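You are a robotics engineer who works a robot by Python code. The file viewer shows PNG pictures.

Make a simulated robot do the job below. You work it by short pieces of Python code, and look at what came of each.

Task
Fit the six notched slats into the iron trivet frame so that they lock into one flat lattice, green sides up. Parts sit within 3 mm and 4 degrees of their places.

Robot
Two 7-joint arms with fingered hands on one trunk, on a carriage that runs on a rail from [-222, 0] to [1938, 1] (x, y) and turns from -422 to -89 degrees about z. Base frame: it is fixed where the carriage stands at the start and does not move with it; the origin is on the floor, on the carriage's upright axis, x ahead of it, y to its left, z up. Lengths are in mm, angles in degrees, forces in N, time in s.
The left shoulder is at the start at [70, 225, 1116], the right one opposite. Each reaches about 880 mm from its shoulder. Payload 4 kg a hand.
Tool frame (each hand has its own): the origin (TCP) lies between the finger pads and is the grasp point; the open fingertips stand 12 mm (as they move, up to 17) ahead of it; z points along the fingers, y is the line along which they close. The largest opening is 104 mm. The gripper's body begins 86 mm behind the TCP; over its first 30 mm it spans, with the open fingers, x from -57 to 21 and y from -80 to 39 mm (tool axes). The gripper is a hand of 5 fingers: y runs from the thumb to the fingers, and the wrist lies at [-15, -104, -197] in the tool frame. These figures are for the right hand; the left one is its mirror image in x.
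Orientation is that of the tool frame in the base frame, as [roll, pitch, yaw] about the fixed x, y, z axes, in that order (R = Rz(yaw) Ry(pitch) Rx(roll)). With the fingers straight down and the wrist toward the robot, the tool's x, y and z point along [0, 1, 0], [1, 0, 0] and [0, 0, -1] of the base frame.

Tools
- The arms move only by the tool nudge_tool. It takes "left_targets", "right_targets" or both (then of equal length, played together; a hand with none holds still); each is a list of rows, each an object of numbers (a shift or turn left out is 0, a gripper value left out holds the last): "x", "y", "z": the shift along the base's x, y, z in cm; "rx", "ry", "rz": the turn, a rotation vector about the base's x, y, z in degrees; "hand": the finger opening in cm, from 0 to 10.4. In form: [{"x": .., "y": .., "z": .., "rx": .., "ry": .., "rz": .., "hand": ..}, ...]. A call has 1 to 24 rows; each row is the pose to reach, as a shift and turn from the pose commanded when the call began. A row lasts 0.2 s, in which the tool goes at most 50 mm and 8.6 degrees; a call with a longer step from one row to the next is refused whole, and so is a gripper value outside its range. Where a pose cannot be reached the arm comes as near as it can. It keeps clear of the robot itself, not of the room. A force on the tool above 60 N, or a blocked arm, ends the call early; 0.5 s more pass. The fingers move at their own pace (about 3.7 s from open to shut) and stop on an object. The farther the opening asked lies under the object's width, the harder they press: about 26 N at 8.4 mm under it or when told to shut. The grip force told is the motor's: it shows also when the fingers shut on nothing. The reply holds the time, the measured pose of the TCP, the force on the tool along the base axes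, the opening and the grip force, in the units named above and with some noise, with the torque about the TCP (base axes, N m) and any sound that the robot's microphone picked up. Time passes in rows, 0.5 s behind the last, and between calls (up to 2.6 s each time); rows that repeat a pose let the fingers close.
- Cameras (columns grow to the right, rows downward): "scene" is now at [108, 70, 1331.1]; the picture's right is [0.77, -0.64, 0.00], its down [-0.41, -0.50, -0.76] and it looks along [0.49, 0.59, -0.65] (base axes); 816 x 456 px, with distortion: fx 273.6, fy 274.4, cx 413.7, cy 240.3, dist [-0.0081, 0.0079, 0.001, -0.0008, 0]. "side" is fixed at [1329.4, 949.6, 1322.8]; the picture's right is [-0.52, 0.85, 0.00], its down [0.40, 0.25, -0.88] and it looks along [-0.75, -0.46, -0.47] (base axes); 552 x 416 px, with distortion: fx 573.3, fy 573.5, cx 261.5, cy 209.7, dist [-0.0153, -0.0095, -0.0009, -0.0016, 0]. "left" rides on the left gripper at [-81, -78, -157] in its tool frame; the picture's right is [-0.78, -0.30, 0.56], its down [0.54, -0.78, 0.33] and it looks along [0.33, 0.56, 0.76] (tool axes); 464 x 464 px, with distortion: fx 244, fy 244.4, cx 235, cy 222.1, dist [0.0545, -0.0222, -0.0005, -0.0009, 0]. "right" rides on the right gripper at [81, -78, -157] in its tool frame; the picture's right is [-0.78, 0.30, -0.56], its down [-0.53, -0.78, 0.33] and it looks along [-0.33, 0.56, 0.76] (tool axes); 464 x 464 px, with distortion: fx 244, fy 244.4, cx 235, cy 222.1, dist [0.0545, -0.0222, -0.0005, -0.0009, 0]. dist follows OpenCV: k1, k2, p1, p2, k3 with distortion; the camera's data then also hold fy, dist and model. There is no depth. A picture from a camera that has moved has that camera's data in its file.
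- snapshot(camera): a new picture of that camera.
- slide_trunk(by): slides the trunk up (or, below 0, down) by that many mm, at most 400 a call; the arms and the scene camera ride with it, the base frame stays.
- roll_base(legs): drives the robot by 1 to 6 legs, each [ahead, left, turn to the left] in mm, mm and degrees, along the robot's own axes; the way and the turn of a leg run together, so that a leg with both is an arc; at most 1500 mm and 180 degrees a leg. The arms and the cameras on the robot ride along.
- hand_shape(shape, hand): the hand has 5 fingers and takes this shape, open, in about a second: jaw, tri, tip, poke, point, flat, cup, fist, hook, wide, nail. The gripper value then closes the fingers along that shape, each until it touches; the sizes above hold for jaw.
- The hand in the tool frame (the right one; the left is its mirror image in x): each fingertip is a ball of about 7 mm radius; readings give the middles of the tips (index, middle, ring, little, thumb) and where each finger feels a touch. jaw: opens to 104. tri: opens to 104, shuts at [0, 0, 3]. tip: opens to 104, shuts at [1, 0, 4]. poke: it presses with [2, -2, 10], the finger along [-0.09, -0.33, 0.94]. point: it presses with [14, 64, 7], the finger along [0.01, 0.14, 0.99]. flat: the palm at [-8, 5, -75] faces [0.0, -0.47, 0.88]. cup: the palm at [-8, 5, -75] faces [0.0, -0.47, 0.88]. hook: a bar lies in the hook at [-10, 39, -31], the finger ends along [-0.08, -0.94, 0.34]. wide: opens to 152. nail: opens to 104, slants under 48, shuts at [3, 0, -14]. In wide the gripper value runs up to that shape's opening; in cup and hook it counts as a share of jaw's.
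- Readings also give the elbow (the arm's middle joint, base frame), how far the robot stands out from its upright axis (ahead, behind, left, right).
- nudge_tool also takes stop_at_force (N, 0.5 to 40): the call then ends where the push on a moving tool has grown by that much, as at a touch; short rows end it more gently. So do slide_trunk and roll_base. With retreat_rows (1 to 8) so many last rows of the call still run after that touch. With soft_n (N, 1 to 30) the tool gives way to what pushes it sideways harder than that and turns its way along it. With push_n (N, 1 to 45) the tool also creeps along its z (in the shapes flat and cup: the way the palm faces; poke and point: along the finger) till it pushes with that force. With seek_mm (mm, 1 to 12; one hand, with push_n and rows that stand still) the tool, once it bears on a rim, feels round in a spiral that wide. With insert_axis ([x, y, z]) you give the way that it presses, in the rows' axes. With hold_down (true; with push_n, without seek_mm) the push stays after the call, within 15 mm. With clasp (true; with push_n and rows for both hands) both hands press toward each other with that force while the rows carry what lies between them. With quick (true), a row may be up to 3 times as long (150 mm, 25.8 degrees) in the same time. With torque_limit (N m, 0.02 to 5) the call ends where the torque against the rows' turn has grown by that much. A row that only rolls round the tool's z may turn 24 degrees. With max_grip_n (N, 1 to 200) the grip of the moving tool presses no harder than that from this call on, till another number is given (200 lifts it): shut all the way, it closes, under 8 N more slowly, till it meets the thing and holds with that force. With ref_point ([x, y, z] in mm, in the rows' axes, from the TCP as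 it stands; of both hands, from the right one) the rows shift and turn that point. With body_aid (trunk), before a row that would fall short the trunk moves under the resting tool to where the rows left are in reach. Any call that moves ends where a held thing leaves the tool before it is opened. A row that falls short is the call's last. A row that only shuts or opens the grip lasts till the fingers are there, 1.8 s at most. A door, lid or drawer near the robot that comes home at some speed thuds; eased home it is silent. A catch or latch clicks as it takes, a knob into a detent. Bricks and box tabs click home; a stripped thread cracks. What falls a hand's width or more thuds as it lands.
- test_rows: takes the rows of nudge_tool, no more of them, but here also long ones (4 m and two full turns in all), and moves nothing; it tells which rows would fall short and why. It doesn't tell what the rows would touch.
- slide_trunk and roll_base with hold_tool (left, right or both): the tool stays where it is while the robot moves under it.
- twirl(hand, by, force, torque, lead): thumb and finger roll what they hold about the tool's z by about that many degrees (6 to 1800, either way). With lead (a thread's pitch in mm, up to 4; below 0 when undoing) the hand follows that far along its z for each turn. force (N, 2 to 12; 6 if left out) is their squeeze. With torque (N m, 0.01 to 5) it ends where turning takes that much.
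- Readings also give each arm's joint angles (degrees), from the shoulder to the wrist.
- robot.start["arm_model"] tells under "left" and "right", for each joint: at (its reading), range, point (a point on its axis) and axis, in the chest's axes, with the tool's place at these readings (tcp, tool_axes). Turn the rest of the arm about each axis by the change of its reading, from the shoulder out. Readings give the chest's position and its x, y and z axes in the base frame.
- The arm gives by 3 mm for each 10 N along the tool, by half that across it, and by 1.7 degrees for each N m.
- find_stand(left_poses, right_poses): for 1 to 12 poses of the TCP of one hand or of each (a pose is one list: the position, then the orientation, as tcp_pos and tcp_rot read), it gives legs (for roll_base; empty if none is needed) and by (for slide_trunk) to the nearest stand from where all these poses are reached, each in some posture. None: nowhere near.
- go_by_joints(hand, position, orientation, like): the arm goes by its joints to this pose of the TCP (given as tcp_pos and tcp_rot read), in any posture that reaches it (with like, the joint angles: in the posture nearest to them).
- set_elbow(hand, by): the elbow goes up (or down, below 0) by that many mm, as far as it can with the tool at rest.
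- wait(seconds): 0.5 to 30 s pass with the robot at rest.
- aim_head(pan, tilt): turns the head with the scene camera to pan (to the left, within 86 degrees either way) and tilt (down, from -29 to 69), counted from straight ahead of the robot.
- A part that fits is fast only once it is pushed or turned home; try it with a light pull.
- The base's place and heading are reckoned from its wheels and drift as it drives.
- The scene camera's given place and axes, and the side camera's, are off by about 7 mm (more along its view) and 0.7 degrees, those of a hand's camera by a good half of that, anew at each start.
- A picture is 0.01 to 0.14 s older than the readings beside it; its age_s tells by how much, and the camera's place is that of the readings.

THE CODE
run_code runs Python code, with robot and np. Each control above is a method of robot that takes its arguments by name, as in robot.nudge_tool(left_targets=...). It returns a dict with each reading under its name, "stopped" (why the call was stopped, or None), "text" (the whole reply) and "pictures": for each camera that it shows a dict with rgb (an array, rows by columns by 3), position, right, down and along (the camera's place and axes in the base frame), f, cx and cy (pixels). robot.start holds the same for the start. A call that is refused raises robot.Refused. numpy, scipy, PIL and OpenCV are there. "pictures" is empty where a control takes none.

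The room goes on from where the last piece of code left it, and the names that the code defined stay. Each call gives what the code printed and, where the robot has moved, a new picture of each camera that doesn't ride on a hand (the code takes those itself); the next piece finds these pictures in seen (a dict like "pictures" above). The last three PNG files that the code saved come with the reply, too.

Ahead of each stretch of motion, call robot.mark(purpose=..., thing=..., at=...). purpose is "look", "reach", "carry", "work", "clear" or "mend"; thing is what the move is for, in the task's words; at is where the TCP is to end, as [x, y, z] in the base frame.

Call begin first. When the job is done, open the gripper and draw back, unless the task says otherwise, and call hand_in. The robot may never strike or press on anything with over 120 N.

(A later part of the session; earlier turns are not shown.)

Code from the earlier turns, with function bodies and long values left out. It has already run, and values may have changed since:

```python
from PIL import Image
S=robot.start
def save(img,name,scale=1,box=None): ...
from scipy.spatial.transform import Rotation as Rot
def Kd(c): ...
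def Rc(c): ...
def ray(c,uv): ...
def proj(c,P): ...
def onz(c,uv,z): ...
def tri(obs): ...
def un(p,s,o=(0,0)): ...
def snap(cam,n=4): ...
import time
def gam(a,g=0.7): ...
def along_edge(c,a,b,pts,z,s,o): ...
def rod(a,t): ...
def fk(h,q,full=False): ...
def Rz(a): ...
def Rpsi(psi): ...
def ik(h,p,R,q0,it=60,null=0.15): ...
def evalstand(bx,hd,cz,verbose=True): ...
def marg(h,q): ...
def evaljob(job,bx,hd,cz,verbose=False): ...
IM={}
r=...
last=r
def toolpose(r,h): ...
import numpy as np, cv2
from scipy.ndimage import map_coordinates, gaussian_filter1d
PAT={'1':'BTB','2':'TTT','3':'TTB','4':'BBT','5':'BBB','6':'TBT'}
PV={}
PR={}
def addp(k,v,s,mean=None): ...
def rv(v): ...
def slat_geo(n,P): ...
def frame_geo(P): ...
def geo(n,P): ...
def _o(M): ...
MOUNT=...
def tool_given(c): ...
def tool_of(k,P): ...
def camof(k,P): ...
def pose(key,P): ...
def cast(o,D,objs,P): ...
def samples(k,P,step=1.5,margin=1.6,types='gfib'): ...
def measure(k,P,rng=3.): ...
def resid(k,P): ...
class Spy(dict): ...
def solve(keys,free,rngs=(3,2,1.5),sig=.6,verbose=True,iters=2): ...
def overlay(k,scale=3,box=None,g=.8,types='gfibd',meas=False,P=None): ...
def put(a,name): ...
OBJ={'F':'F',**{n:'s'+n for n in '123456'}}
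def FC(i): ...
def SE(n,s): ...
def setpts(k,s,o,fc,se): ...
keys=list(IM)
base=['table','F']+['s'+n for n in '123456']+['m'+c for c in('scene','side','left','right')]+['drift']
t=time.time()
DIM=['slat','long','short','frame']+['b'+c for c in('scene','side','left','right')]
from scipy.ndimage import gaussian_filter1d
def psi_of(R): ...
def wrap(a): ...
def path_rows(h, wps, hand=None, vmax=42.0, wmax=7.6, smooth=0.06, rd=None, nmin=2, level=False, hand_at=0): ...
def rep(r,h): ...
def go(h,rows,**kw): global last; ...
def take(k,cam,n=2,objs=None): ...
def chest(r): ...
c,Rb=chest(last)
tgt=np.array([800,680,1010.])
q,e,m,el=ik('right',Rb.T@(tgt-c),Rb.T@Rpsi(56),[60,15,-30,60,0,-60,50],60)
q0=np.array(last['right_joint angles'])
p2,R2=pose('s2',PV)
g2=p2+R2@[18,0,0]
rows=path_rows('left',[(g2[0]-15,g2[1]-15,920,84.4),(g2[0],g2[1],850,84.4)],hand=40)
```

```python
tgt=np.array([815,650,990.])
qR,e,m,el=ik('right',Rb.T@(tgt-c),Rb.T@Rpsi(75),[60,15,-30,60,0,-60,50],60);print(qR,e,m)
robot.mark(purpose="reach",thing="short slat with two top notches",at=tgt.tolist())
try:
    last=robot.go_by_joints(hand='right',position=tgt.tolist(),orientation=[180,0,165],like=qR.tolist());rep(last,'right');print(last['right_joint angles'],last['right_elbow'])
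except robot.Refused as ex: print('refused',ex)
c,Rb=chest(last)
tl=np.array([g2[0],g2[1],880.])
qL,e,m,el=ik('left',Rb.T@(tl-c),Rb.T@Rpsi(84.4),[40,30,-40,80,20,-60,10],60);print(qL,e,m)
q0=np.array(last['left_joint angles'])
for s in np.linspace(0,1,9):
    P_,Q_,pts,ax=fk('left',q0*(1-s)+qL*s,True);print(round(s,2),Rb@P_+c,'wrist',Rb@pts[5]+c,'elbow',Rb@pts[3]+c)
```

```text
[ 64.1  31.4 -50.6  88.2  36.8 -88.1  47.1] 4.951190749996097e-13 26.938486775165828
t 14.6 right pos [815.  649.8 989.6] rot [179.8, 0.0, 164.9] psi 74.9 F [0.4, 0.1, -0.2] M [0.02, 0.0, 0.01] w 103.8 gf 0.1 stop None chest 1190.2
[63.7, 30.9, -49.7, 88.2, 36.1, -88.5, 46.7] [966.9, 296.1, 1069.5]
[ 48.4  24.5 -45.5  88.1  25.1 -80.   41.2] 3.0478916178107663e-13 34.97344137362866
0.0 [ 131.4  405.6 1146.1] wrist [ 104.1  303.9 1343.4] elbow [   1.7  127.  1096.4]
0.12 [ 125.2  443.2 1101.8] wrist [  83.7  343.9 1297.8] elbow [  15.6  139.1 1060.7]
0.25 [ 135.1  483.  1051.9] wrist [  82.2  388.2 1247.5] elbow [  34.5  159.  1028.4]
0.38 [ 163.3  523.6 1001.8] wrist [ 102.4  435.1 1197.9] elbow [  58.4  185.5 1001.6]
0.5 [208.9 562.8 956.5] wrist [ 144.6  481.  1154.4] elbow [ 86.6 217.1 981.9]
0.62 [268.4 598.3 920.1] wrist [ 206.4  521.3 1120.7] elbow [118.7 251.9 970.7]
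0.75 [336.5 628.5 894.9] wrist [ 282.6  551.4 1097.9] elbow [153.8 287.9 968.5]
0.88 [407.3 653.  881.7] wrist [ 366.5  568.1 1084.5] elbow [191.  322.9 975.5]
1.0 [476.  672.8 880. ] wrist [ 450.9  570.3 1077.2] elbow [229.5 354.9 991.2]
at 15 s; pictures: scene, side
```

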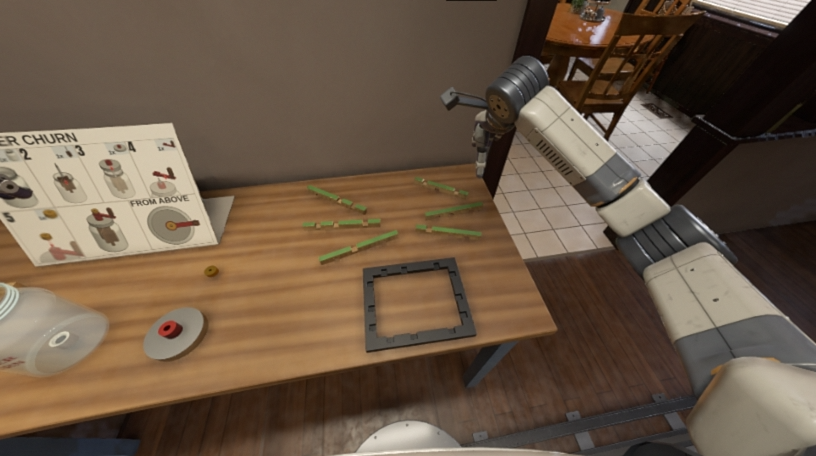

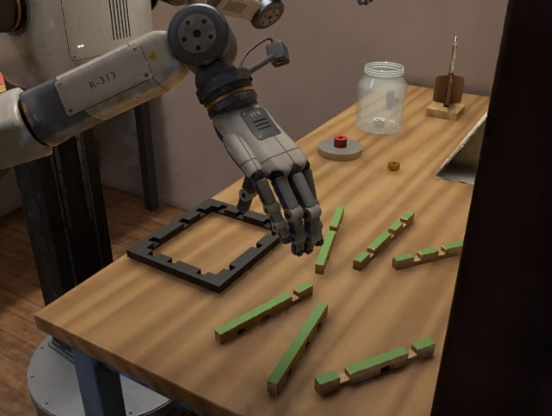

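```python
take('rt2','right')
robot.mark(purpose="reach",thing="long slat with three top notches",at=[476,673,798])
last=robot.hand_shape(shape='tri',hand='left');print(last['left_fingertips'])
try:
    last=robot.go_by_joints(hand='left',position=[476,673,890],orientation=[180,0,174.4],like=qL.tolist());rep(last,'left');print(last['left_joint angles'],last['left_elbow'],last['left_fingertips'])
except robot.Refused as ex: print('refused',ex)
take('lf2','left')
put(np.hstack([overlay('lf2',2),overlay('rt2',2)]),'a.png')
```

```text
[[-8.4, 57.7, 3.2], [9.4, 59.6, 3.7], [25.0, -7.1, -49.9], [37.6, -8.7, -55.1], [-0.1, -58.2, 2.3]]
t 19.0 left pos [474.9 671.7 890.2] rot [-179.9, 0.1, 174.5] psi 84.5 F [0.6, -0.2, 1.0] M [-0.01, -0.01, 0.01] w 102.0 gf 0.1 stop None chest 1190.7
[48.3, 23.7, -43.6, 88.6, 24.7, -81.7, 40.1] [236.1, 354.4, 990.9] [[-8.4, 57.7, 3.2], [9.4, 59.6, 3.7], [25.4, -6.7, -55.2], [35.6, -8.9, -61.4], [-0.1, -59.8, 1.9]]
at 19 s; pictures: scene, side, a.png
```

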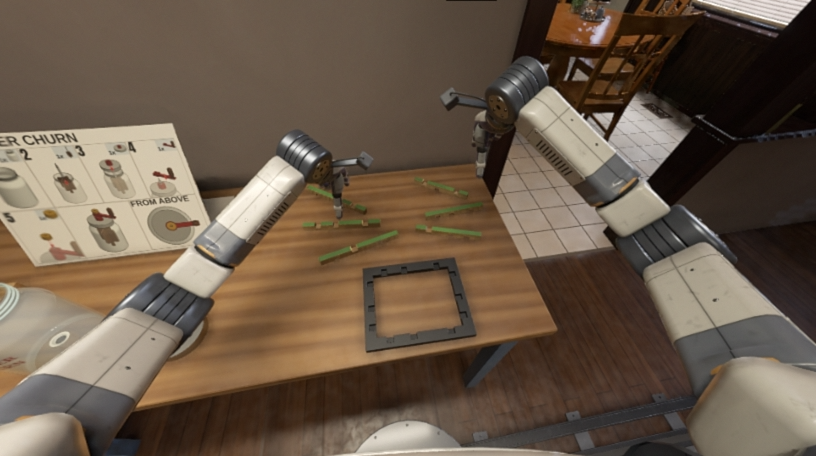

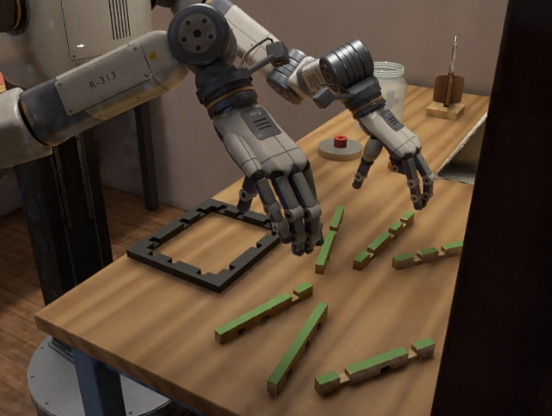

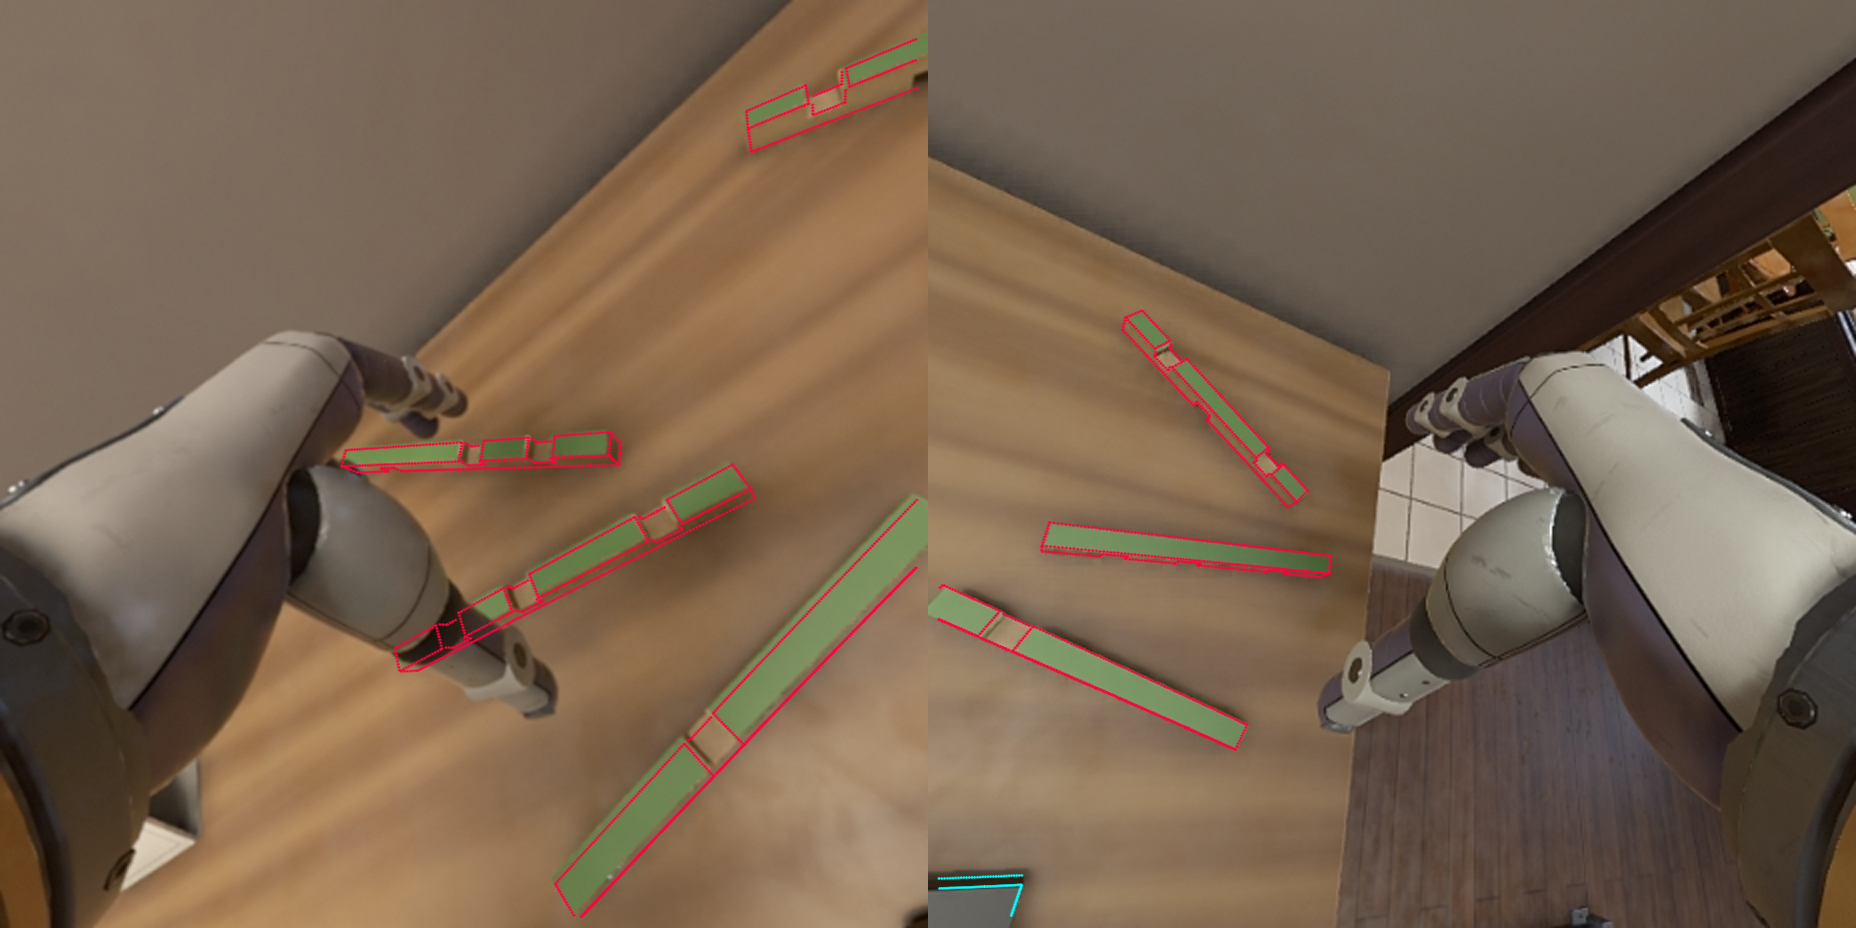

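```python
src=open('vis.py').read().replace("PV={};PR={}","PV=globals().get('PV',{});PR=globals().get('PR',{})").replace("margin=1.6,types='gfib'","margin=1.6,types='gfi'")
open('vis.py','w').write(src);exec(src)
keys=list(IM)
solve(keys,base+DIM+['e'+k for k in keys],rngs=(5,3,1.5,1.5))
put(np.vstack([overlay('lf2',7,(210,205,400,325),types='gd'),overlay('rt2',7,(50,145,240,265),types='gd')]),'a.png')
save(gam(IM['lf2']['img']),'b.png',8,(250,205,390,300))
cc=camof('lf2',PV);p,R=tool_of('lf2',PV);ft=np.array(last['left_fingertips'])[[0,1,4]]@R.T+p;u=proj(cc,ft);print(u,p)
a=overlay('lf2',6,(180,170,300,380),types='')
for uu,f in zip(u,ft):
    cv2.circle(a,tuple(int(x) for x in (uu-[180,170]+.5)*6-.5),int(6*244*7/((f-cc['position'])@cc['along'])),(255,0,0),1)
put(a,'c.png')
```

```text
sd0:968/0.09 sc0:452/0.21 lf0:542/0.09 rt0:116/0.15 sc1:709/0.12 lf1:342/0.08 rt1:854/0.10 rt2:580/0.10 lf2:798/0.12
table [782.07, 0.03, -0.0] +- [2.19, 0.04, 0.04]
F [623.84, 410.89, -1.23] +- [1.14, 1.28, 0.1]
s1 [504.28, 586.88, 15.51] +- [1.16, 1.27, 0.1]
s2 [457.47, 674.65, -5.51] +- [1.19, 1.3, 0.11]
s3 [440.23, 781.72, 143.28] +- [1.26, 1.37, 0.12]
s4 [749.23, 599.09, 161.75] +- [1.25, 1.37, 0.11]
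s5 [787.46, 676.39, 5.38] +- [1.32, 1.42, 0.11]
s6 [770.53, 782.36, -33.68] +- [1.38, 1.47, 0.12]
mscene [6.0, 0.95, 7.88, 0.21, -0.27, 0.37] +- [1.64, 1.91, 2.03, 0.11, 0.13, 0.1]
mside [2.78, -0.05, -7.63, -0.06, 0.41, -0.04] +- [2.42, 2.38, 2.43, 0.12, 0.14, 0.12]
mleft [-1.46, 2.45, -0.92, 0.27, -0.05, -0.02] +- [1.48, 1.28, 1.94, 0.09, 0.08, 0.09]
mright [-1.5, -2.49, -3.8, -0.4, -0.42, -0.24] +- [1.67, 1.49, 1.77, 0.11, 0.12, 0.1]
drift [-1.92, -0.12, -0.07] +- [1.76, 1.24, 0.09]
slat [13.66, 17.97, 17.35, 14.0] +- [0.07, 0.3, 0.12, 0.5]
long [216.47, -66.16, -16.08, 66.3] +- [0.39, 0.21, 0.12, 0.18]
short [180.18, -53.11, -9.24, 53.15] +- [0.4, 0.19, 0.24, 0.18]
frame [237.04, 201.01, 24.23, 16.78, 14.83, 14.58, 3.0] +- [0.46, 0.43, 0.24, 0.37, 0.3, 0.19, 1.0]
bscene [0.33, -0.12, 0.03] +- [0.03, 0.07, 0.07]
bside [0.12, -0.14, 0.1] +- [0.03, 0.08, 0.07]
bleft [0.07, -0.16, 0.02] +- [0.03, 0.08, 0.09]
bright [0.05, 0.12, -0.17] +- [0.03, 0.09, 0.09]
esd0 [0.01, 0.04, 0.01, -0.01, -0.0, 0.01] +- [0.5, 0.5, 0.5, 0.1, 0.1, 0.1]
esc0 [-0.15, -0.04, 0.0, -0.03, 0.03, 0.02] +- [0.49, 0.48, 0.48, 0.08, 0.08, 0.08]
elf0 [0.31, 0.15, 0.26, -0.08, -0.05, 0.02] +- [0.46, 0.46, 0.43, 0.08, 0.08, 0.08]
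ert0 [-0.2, -0.15, -0.06, -0.04, 0.03, 0.01] +- [0.47, 0.46, 0.49, 0.09, 0.09, 0.09]
esc1 [0.17, 0.11, -0.06, 0.03, -0.03, -0.02] +- [0.49, 0.48, 0.48, 0.08, 0.08, 0.08]
elf1 [-0.14, -0.02, -0.12, -0.02, 0.06, 0.0] +- [0.47, 0.46, 0.48, 0.08, 0.07, 0.07]
ert1 [0.11, 0.15, -0.12, 0.02, -0.02, 0.04] +- [0.44, 0.43, 0.42, 0.08, 0.08, 0.07]
ert2 [-0.3, 0.13, 0.22, 0.07, 0.02, -0.07] +- [0.43, 0.42, 0.42, 0.08, 0.09, 0.07]
elf2 [0.2, -0.34, -0.13, -0.04, 0.02, -0.02] +- [0.46, 0.45, 0.42, 0.08, 0.07, 0.07]
[[227.9 203.1]
 [213.1 212.4]
 [267.9 343.7]] [475.3 674.4 889. ]
at 19 s; pictures: a.png, b.png, c.png
```

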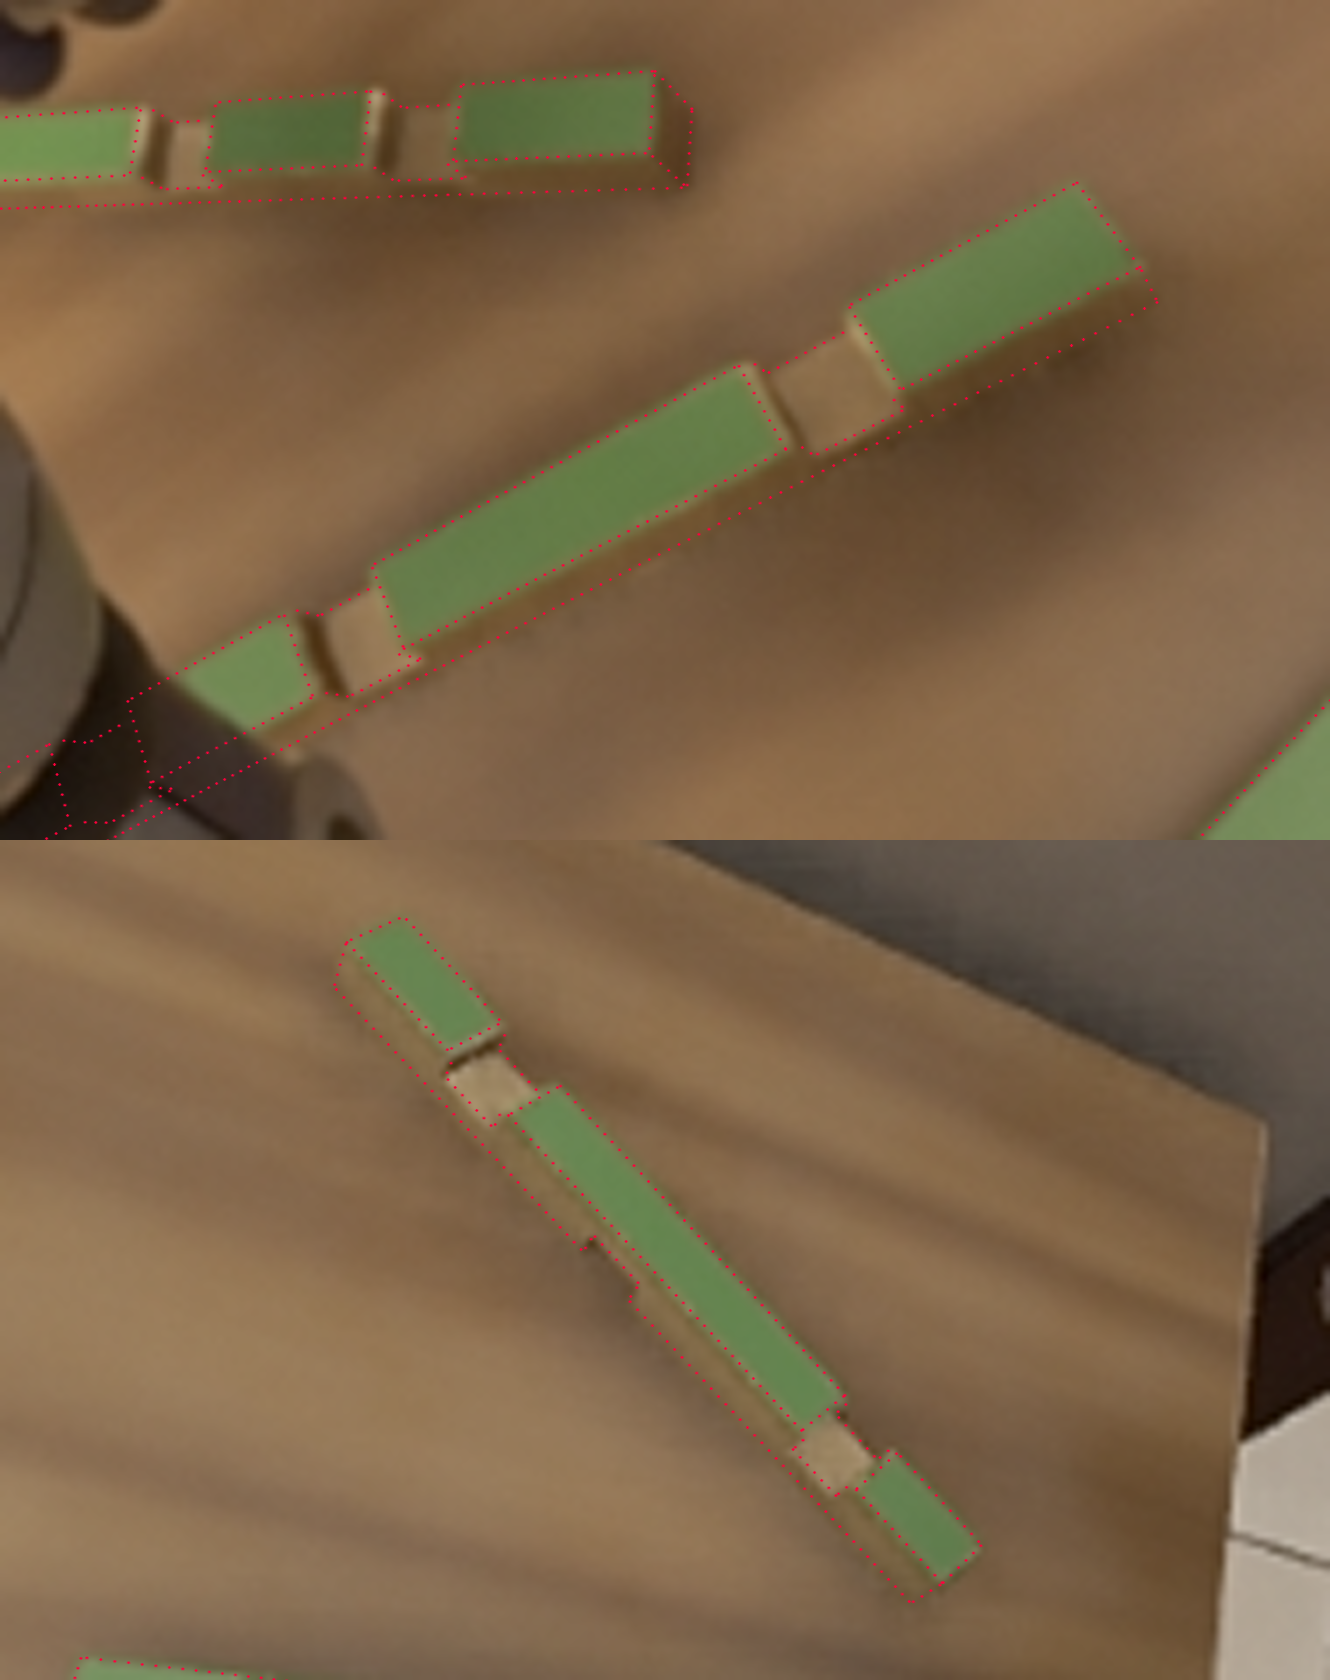

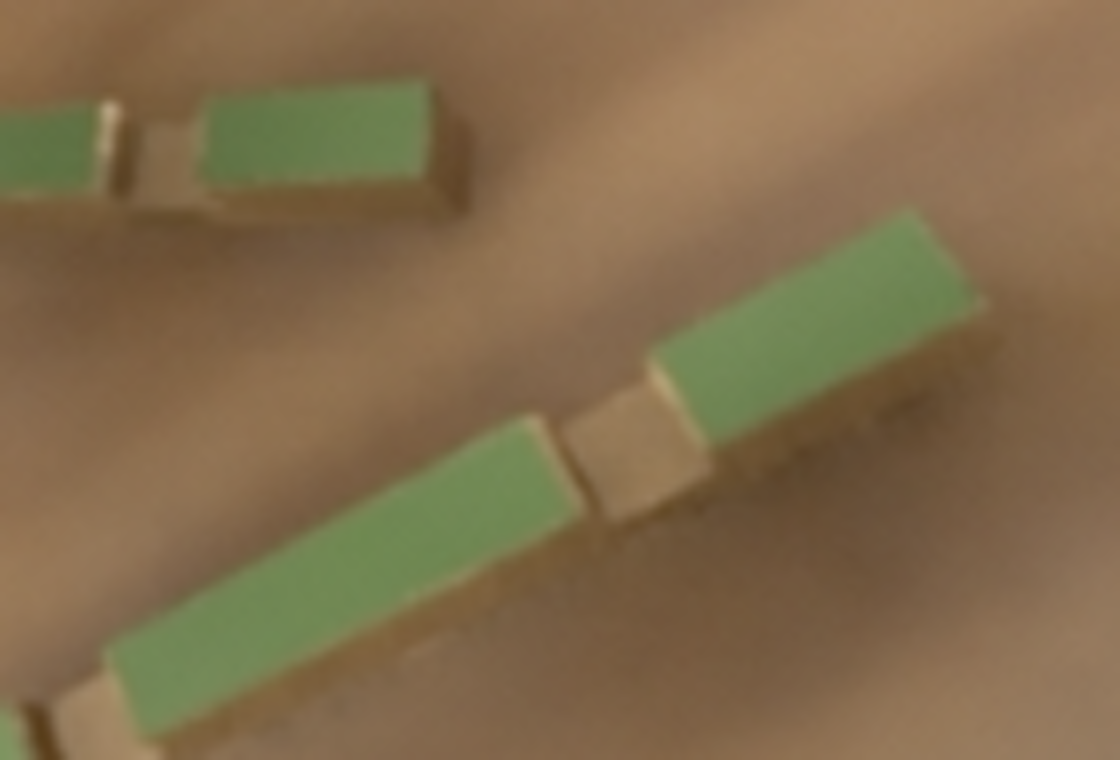

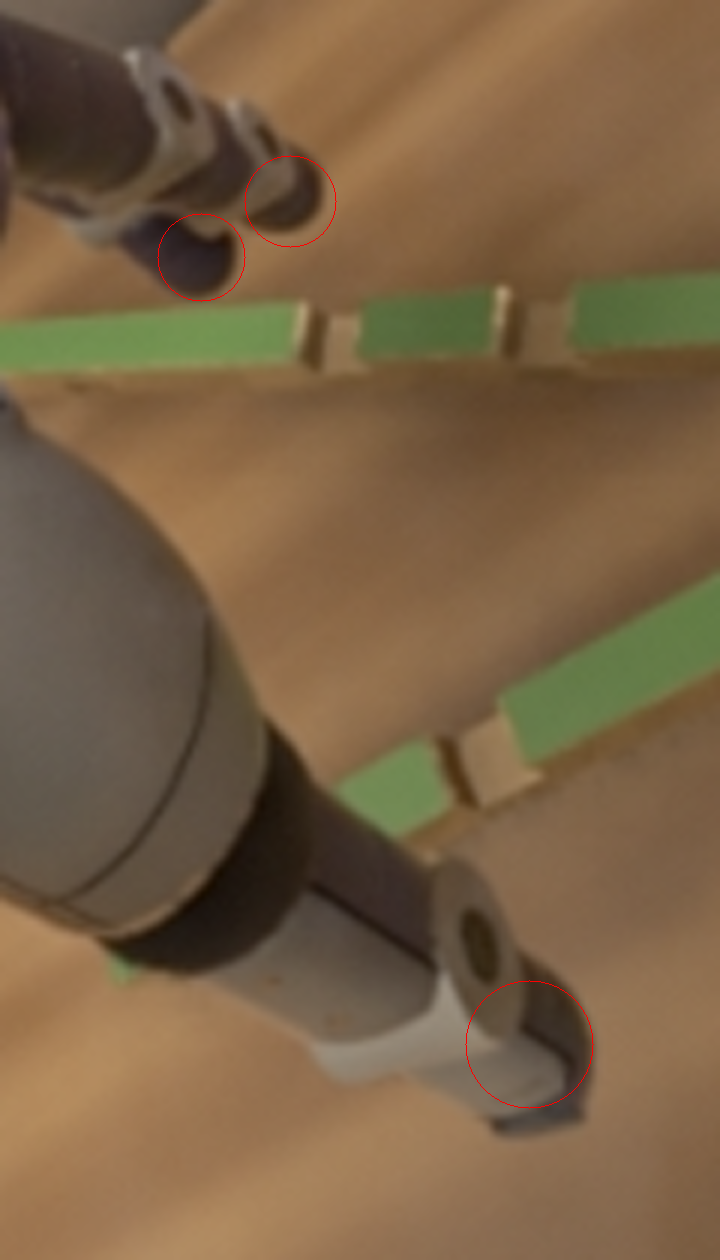

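```python
print(IM['lf2']['pstd'],IM['rt2']['pstd'],tool_given(IM['rt2'])[0],last['right_tcp_pos'])
c_=robot.snapshot(camera='left')['pictures']['left'];c_['cam']='left';print(tool_given(c_)[0])
p2,R2=pose('s2',PV);g2=p2+R2@[16,0,0];print(g2)
rd=dict(last);rd['left_tcp_pos']=[476,673,890];rd['left_tcp_rot']=[180,0,174.4]
rows=path_rows('left',[(g2[0],g2[1],807,84.5)],hand=34,nmin=11,rd=rd)
go('left',rows);print(last['left_fingertips'])
take('lf3','left');print(IM['lf3']['pstd'],tool_given(IM['lf3'])[0])
put(overlay('lf3',3),'a.png')
```

```text
[0. 0. 0.] [0. 0. 0.] [815.4 651.  989.1] [815.0, 650.0, 989.7]
[475.1 674.7 889.1]
[473.4 673.1 782.1]
t 21.6 left pos [474.4 674.3 806.9] rot [180.0, 0.1, 174.4] psi 84.4 F [0.3, -0.1, 0.5] M [-0.03, -0.03, 0.02] w 33.8 gf 0.0 stop None chest 1190.7
    left joints allow a turn about the tool's z of: [100.0, -100.0]
[[-7.8, 23.1, 3.5], [9.0, 23.9, 3.1], [24.8, -7.8, -55.2], [35.6, -8.9, -61.4], [0.0, -23.9, 3.1]]
[0. 0. 0.] [473.  674.8 806.6]
at 22 s; pictures: scene, side, a.png
```

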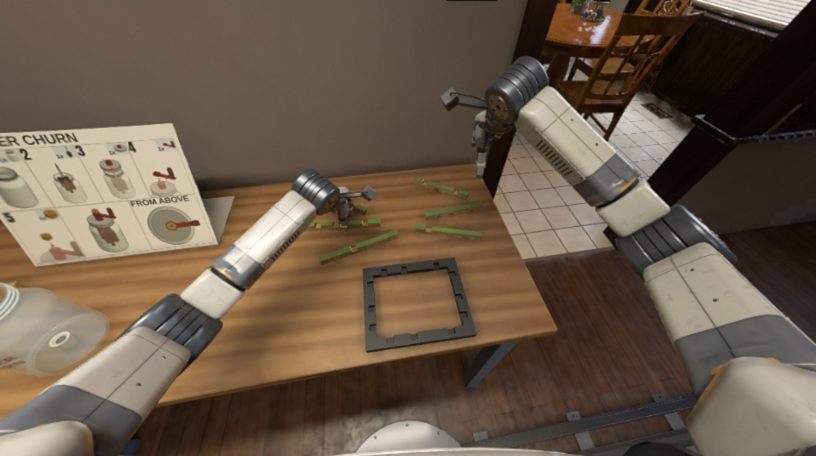

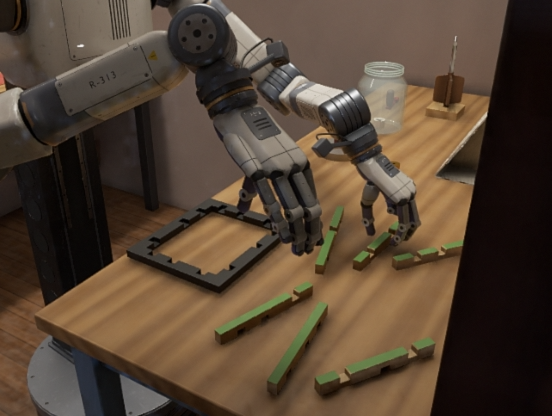

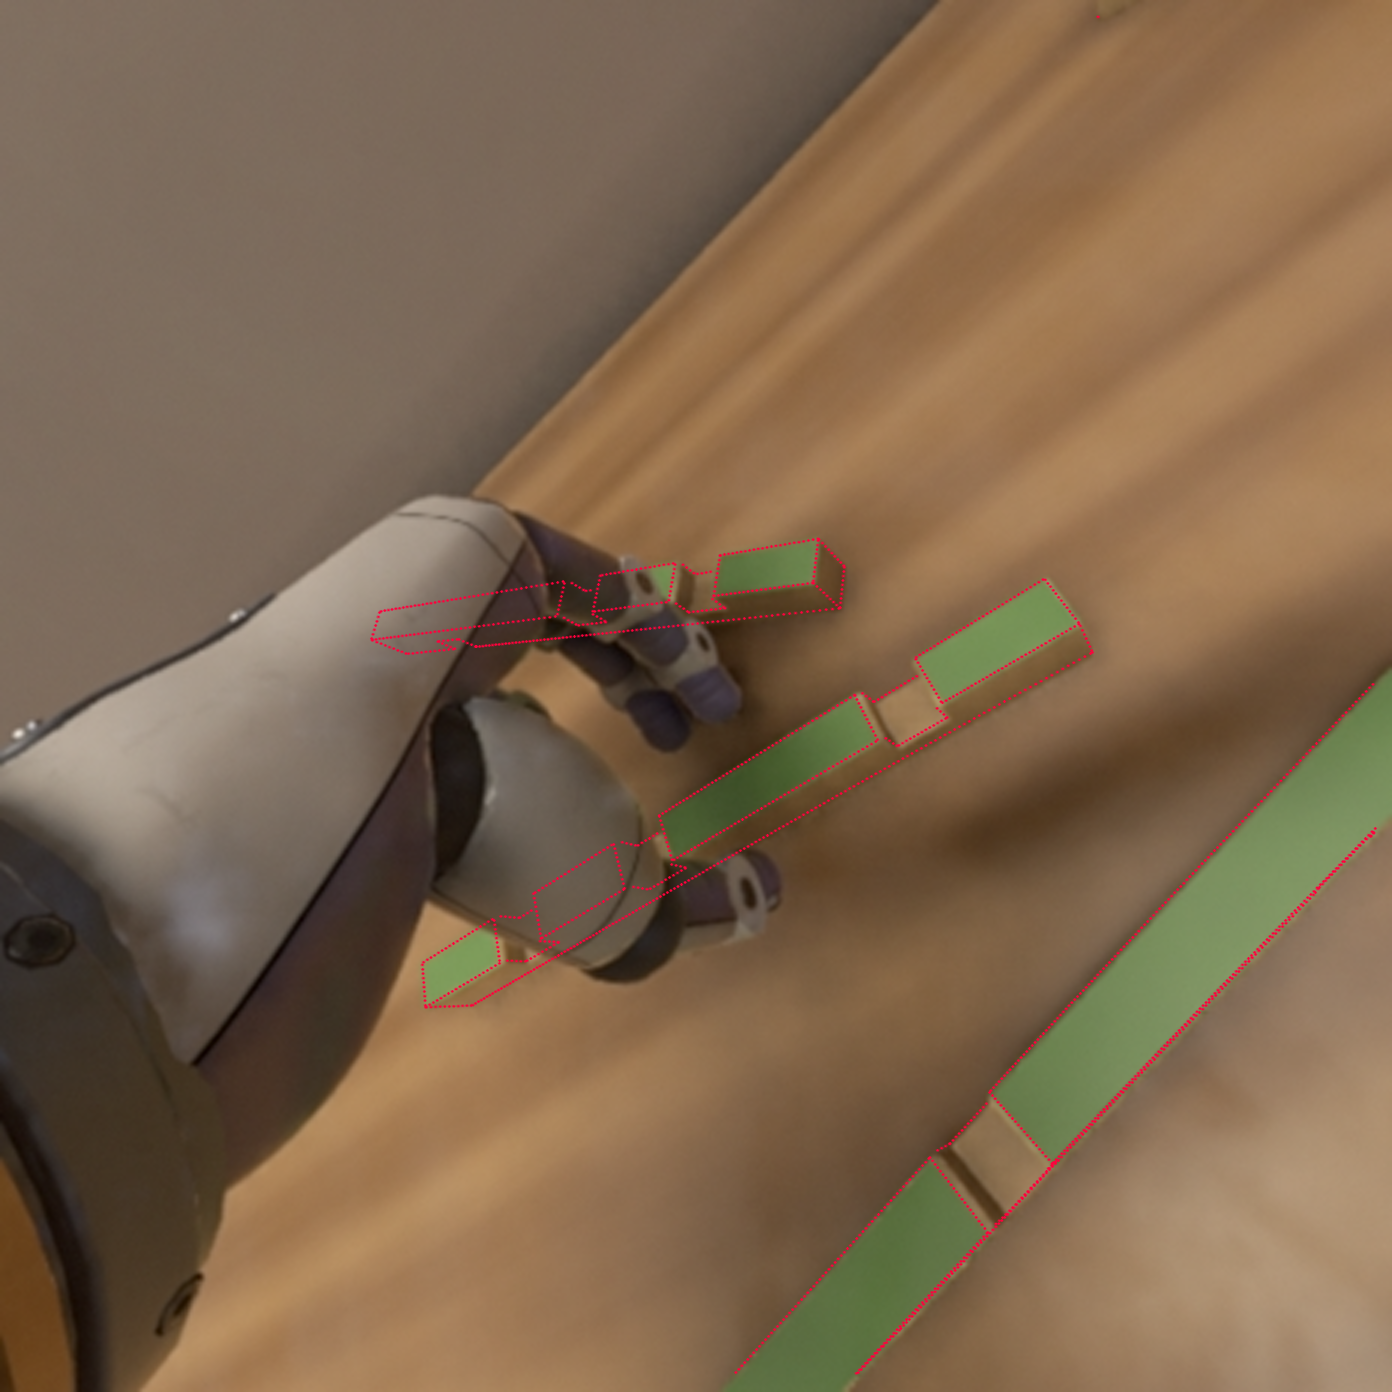

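```python
keys=list(IM)
solve(keys,base+DIM+['e'+k for k in keys],rngs=(3,1.5),verbose=['table','F','s2','mleft','mright','slat','long','short','frame','elf2','elf3'])
def tips(k,box,sc_=8):
    h=IM[k]['cam'];cc=camof(k,PV);p,R=tool_of(k,PV);ft=np.array(IM[k]['rd'][h+'_fingertips'])[[0,1,4]]@R.T+p;u=proj(cc,ft)
    a=overlay(k,sc_,box,types='gd',g=.6)
    for uu,f in zip(u,ft):
        cv2.circle(a,tuple(int(x) for x in (uu-box[:2]+.5)*sc_-.5),int(sc_*244*7/((f-cc['position'])@cc['along'])),(255,255,0),1)
    return a
put(tips('lf3',(190,185,380,330)),'a.png')
p,R=tool_of('lf3',PV);p2,R2=pose('s2',PV);print('slat in tool',R.T@(p2-p),np.degrees(np.arctan2((R.T@R2)[1,0],(R.T@R2)[0,0])))
take('sd1','side',3)
cc=camof('sd1',PV);ft=np.array(last['left_fingertips'])[[0,1,4]]@R.T+p;u=proj(cc,ft);box=(340,190,440,280)
a=overlay('sd1',10,box,types='gd')
for uu,f in zip(u,ft): cv2.circle(a,tuple(int(x) for x in (uu-box[:2]+.5)*10-.5),int(10*573*7/((f-cc['position'])@cc['along'])),(255,255,0),1)
put(a,'b.png');del IM['sd1']
put(overlay('sd0',16,(190,195,290,245),g=.5,types='fib'),'c.png')
```

```text
sd0:971/0.09 sc0:454/0.20 lf0:542/0.09 rt0:117/0.17 sc1:711/0.12 lf1:342/0.08 rt1:854/0.10 rt2:579/0.10 lf2:800/0.12 lf3:694/0.11
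table [782.22, 0.03, -0.0] +- [2.17, 0.04, 0.04]
F [623.87, 410.84, -1.24] +- [1.12, 1.27, 0.1]
s2 [457.59, 674.49, -5.49] +- [1.16, 1.26, 0.1]
mleft [-1.47, 2.41, -0.85, 0.27, -0.06, -0.02] +- [1.46, 1.26, 1.93, 0.08, 0.07, 0.08]
mright [-1.51, -2.38, -3.81, -0.41, -0.42, -0.24] +- [1.67, 1.47, 1.76, 0.11, 0.12, 0.1]
slat [13.63, 17.97, 17.35, 14.0] +- [0.05, 0.3, 0.08, 0.5]
long [216.44, -66.21, -16.07, 66.24] +- [0.35, 0.17, 0.11, 0.14]
short [180.08, -53.08, -9.24, 53.13] +- [0.37, 0.19, 0.24, 0.18]
frame [236.96, 200.94, 24.22, 16.78, 14.81, 14.57, 3.0] +- [0.44, 0.41, 0.24, 0.37, 0.3, 0.19, 1.0]
elf2 [0.22, -0.48, -0.03, -0.06, 0.01, -0.02] +- [0.34, 0.34, 0.32, 0.07, 0.07, 0.06]
elf3 [-0.04, 0.16, -0.12, 0.02, -0.0, 0.0] +- [0.34, 0.34, 0.34, 0.08, 0.08, 0.06]
slat in tool [15.3 -2.  24.2] 179.9193203898258
at 22 s; pictures: a.png, b.png, c.png
```

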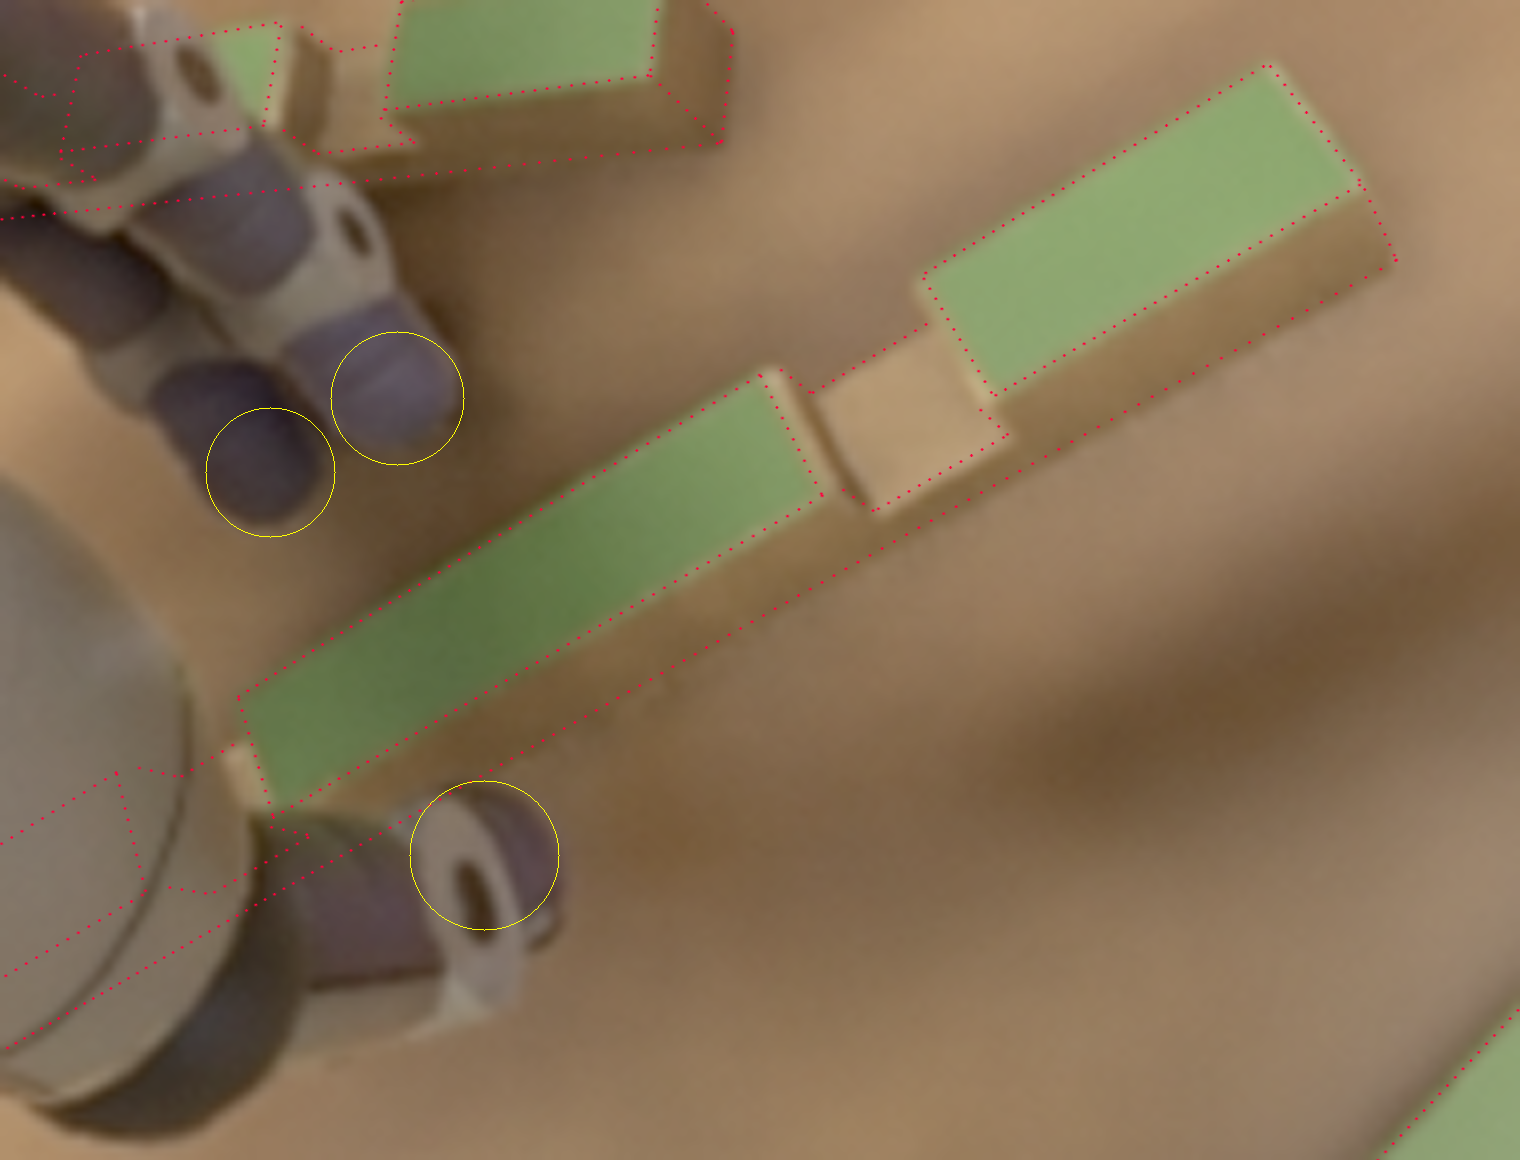

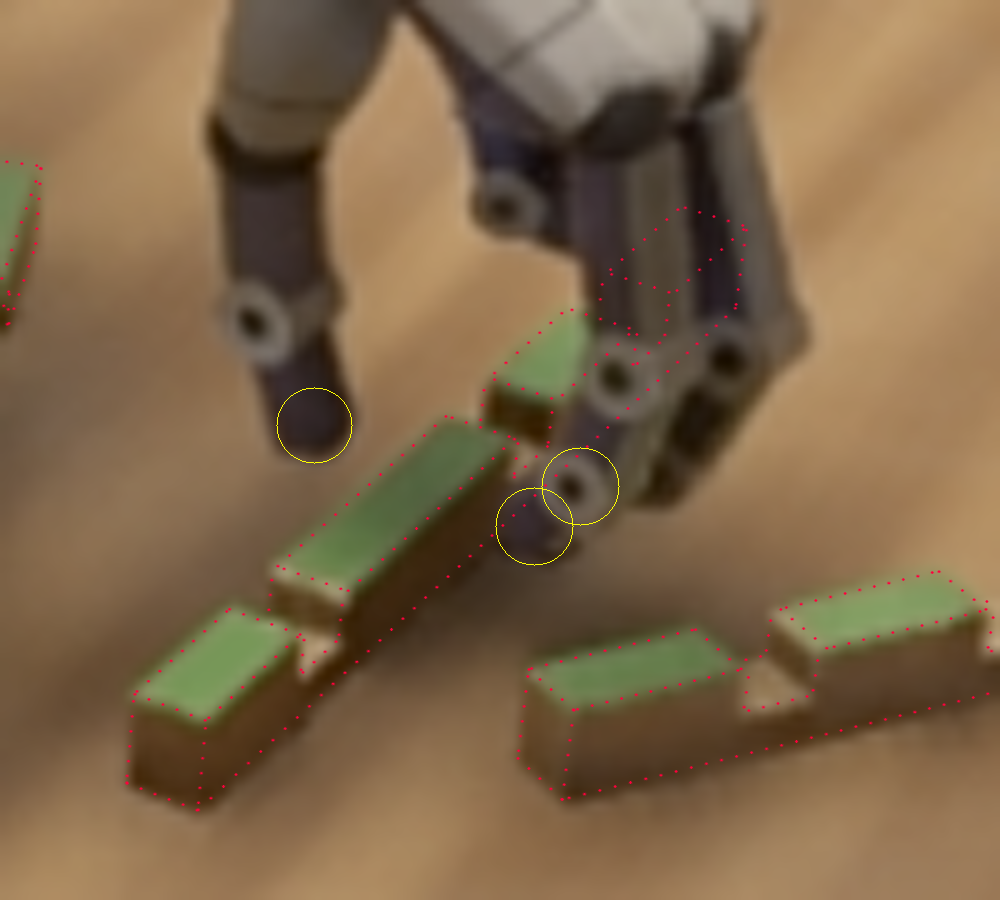

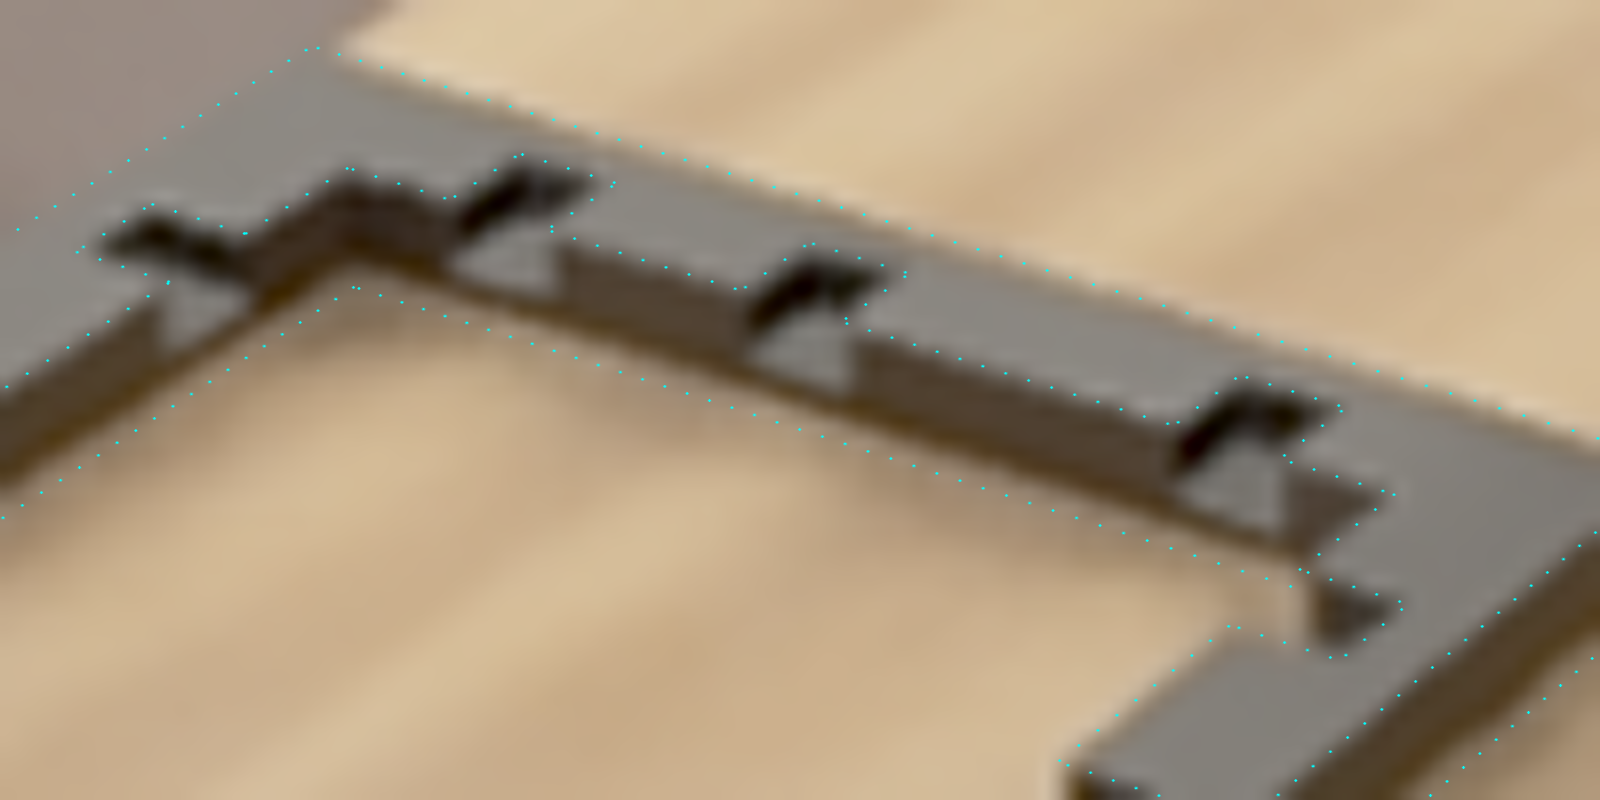

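```python
PV['frame'][6]=8.5;PR['frame'][0][6]=8.5
d=R@np.array([0,-1.8,9.3])
rows=[dict(x=d[0]*f/10,y=d[1]*f/10,z=d[2]*f/10,hand=hh) for f,hh in((.5,2.8),(1,2.2))]
rows+=[dict(rows[-1],hand=0)]
go('left',rows,max_grip_n=18);print(last['left_fingertips'])
def held_init(n,k):
    tp,tR=tool_of(k,PV);p,R=pose(OBJ[n],PV);F=np.diag([1,-1,-1.]);M=F@tR.T@R
    v=np.r_[tR.T@(p-tp),0,0,np.degrees(np.arctan2(M[1,0],M[0,0]))];return v
take('lf4','left')
addp('s2g',PV['s2'],3);IM['lf4']['objs']['2']='s2g'
solve(['lf4'],['s2g','elf4'],rngs=(4,2,1.5));OBJ['2']='s2g'
print(held_init('2','lf4').round(2).tolist())
put(tips('lf4',(130,175,390,345),6),'a.png')
```

```text
t 23.8 left pos [472.5 670.6 797.7] rot [-179.9, 0.1, 174.5] psi 84.5 F [-0.5, -0.1, -0.6] M [0.01, 0.01, 0.01] w 8.8 gf 18.4 stop None chest 1190.7
    left_touch: [[-9.1, 6.7, 3.6], [9.6, 5.6, 4.0], -, -, [0.3, -6.9, 2.2]]
    left joints allow a turn about the tool's z of: [100.0, -100.0]
[[-8.5, 11.0, 4.0], [9.0, 10.7, 3.0], [25.0, -7.1, -60.1], [36.0, -8.1, -65.8], [-0.5, -12.1, 3.0]]
lf4:688/0.12
s2g [457.34, 674.27, -4.56] +- [0.1, 0.07, 0.05]
elf4 [0.35, 1.35, 0.44, 0.02, -0.04, -0.04] +- [0.07, 0.02, 0.1, 0.07, 0.07, 0.02]
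[15.19, 0.38, 13.76, 0.0, 0.0, -179.01]
at 24 s; pictures: scene, side, a.png
```

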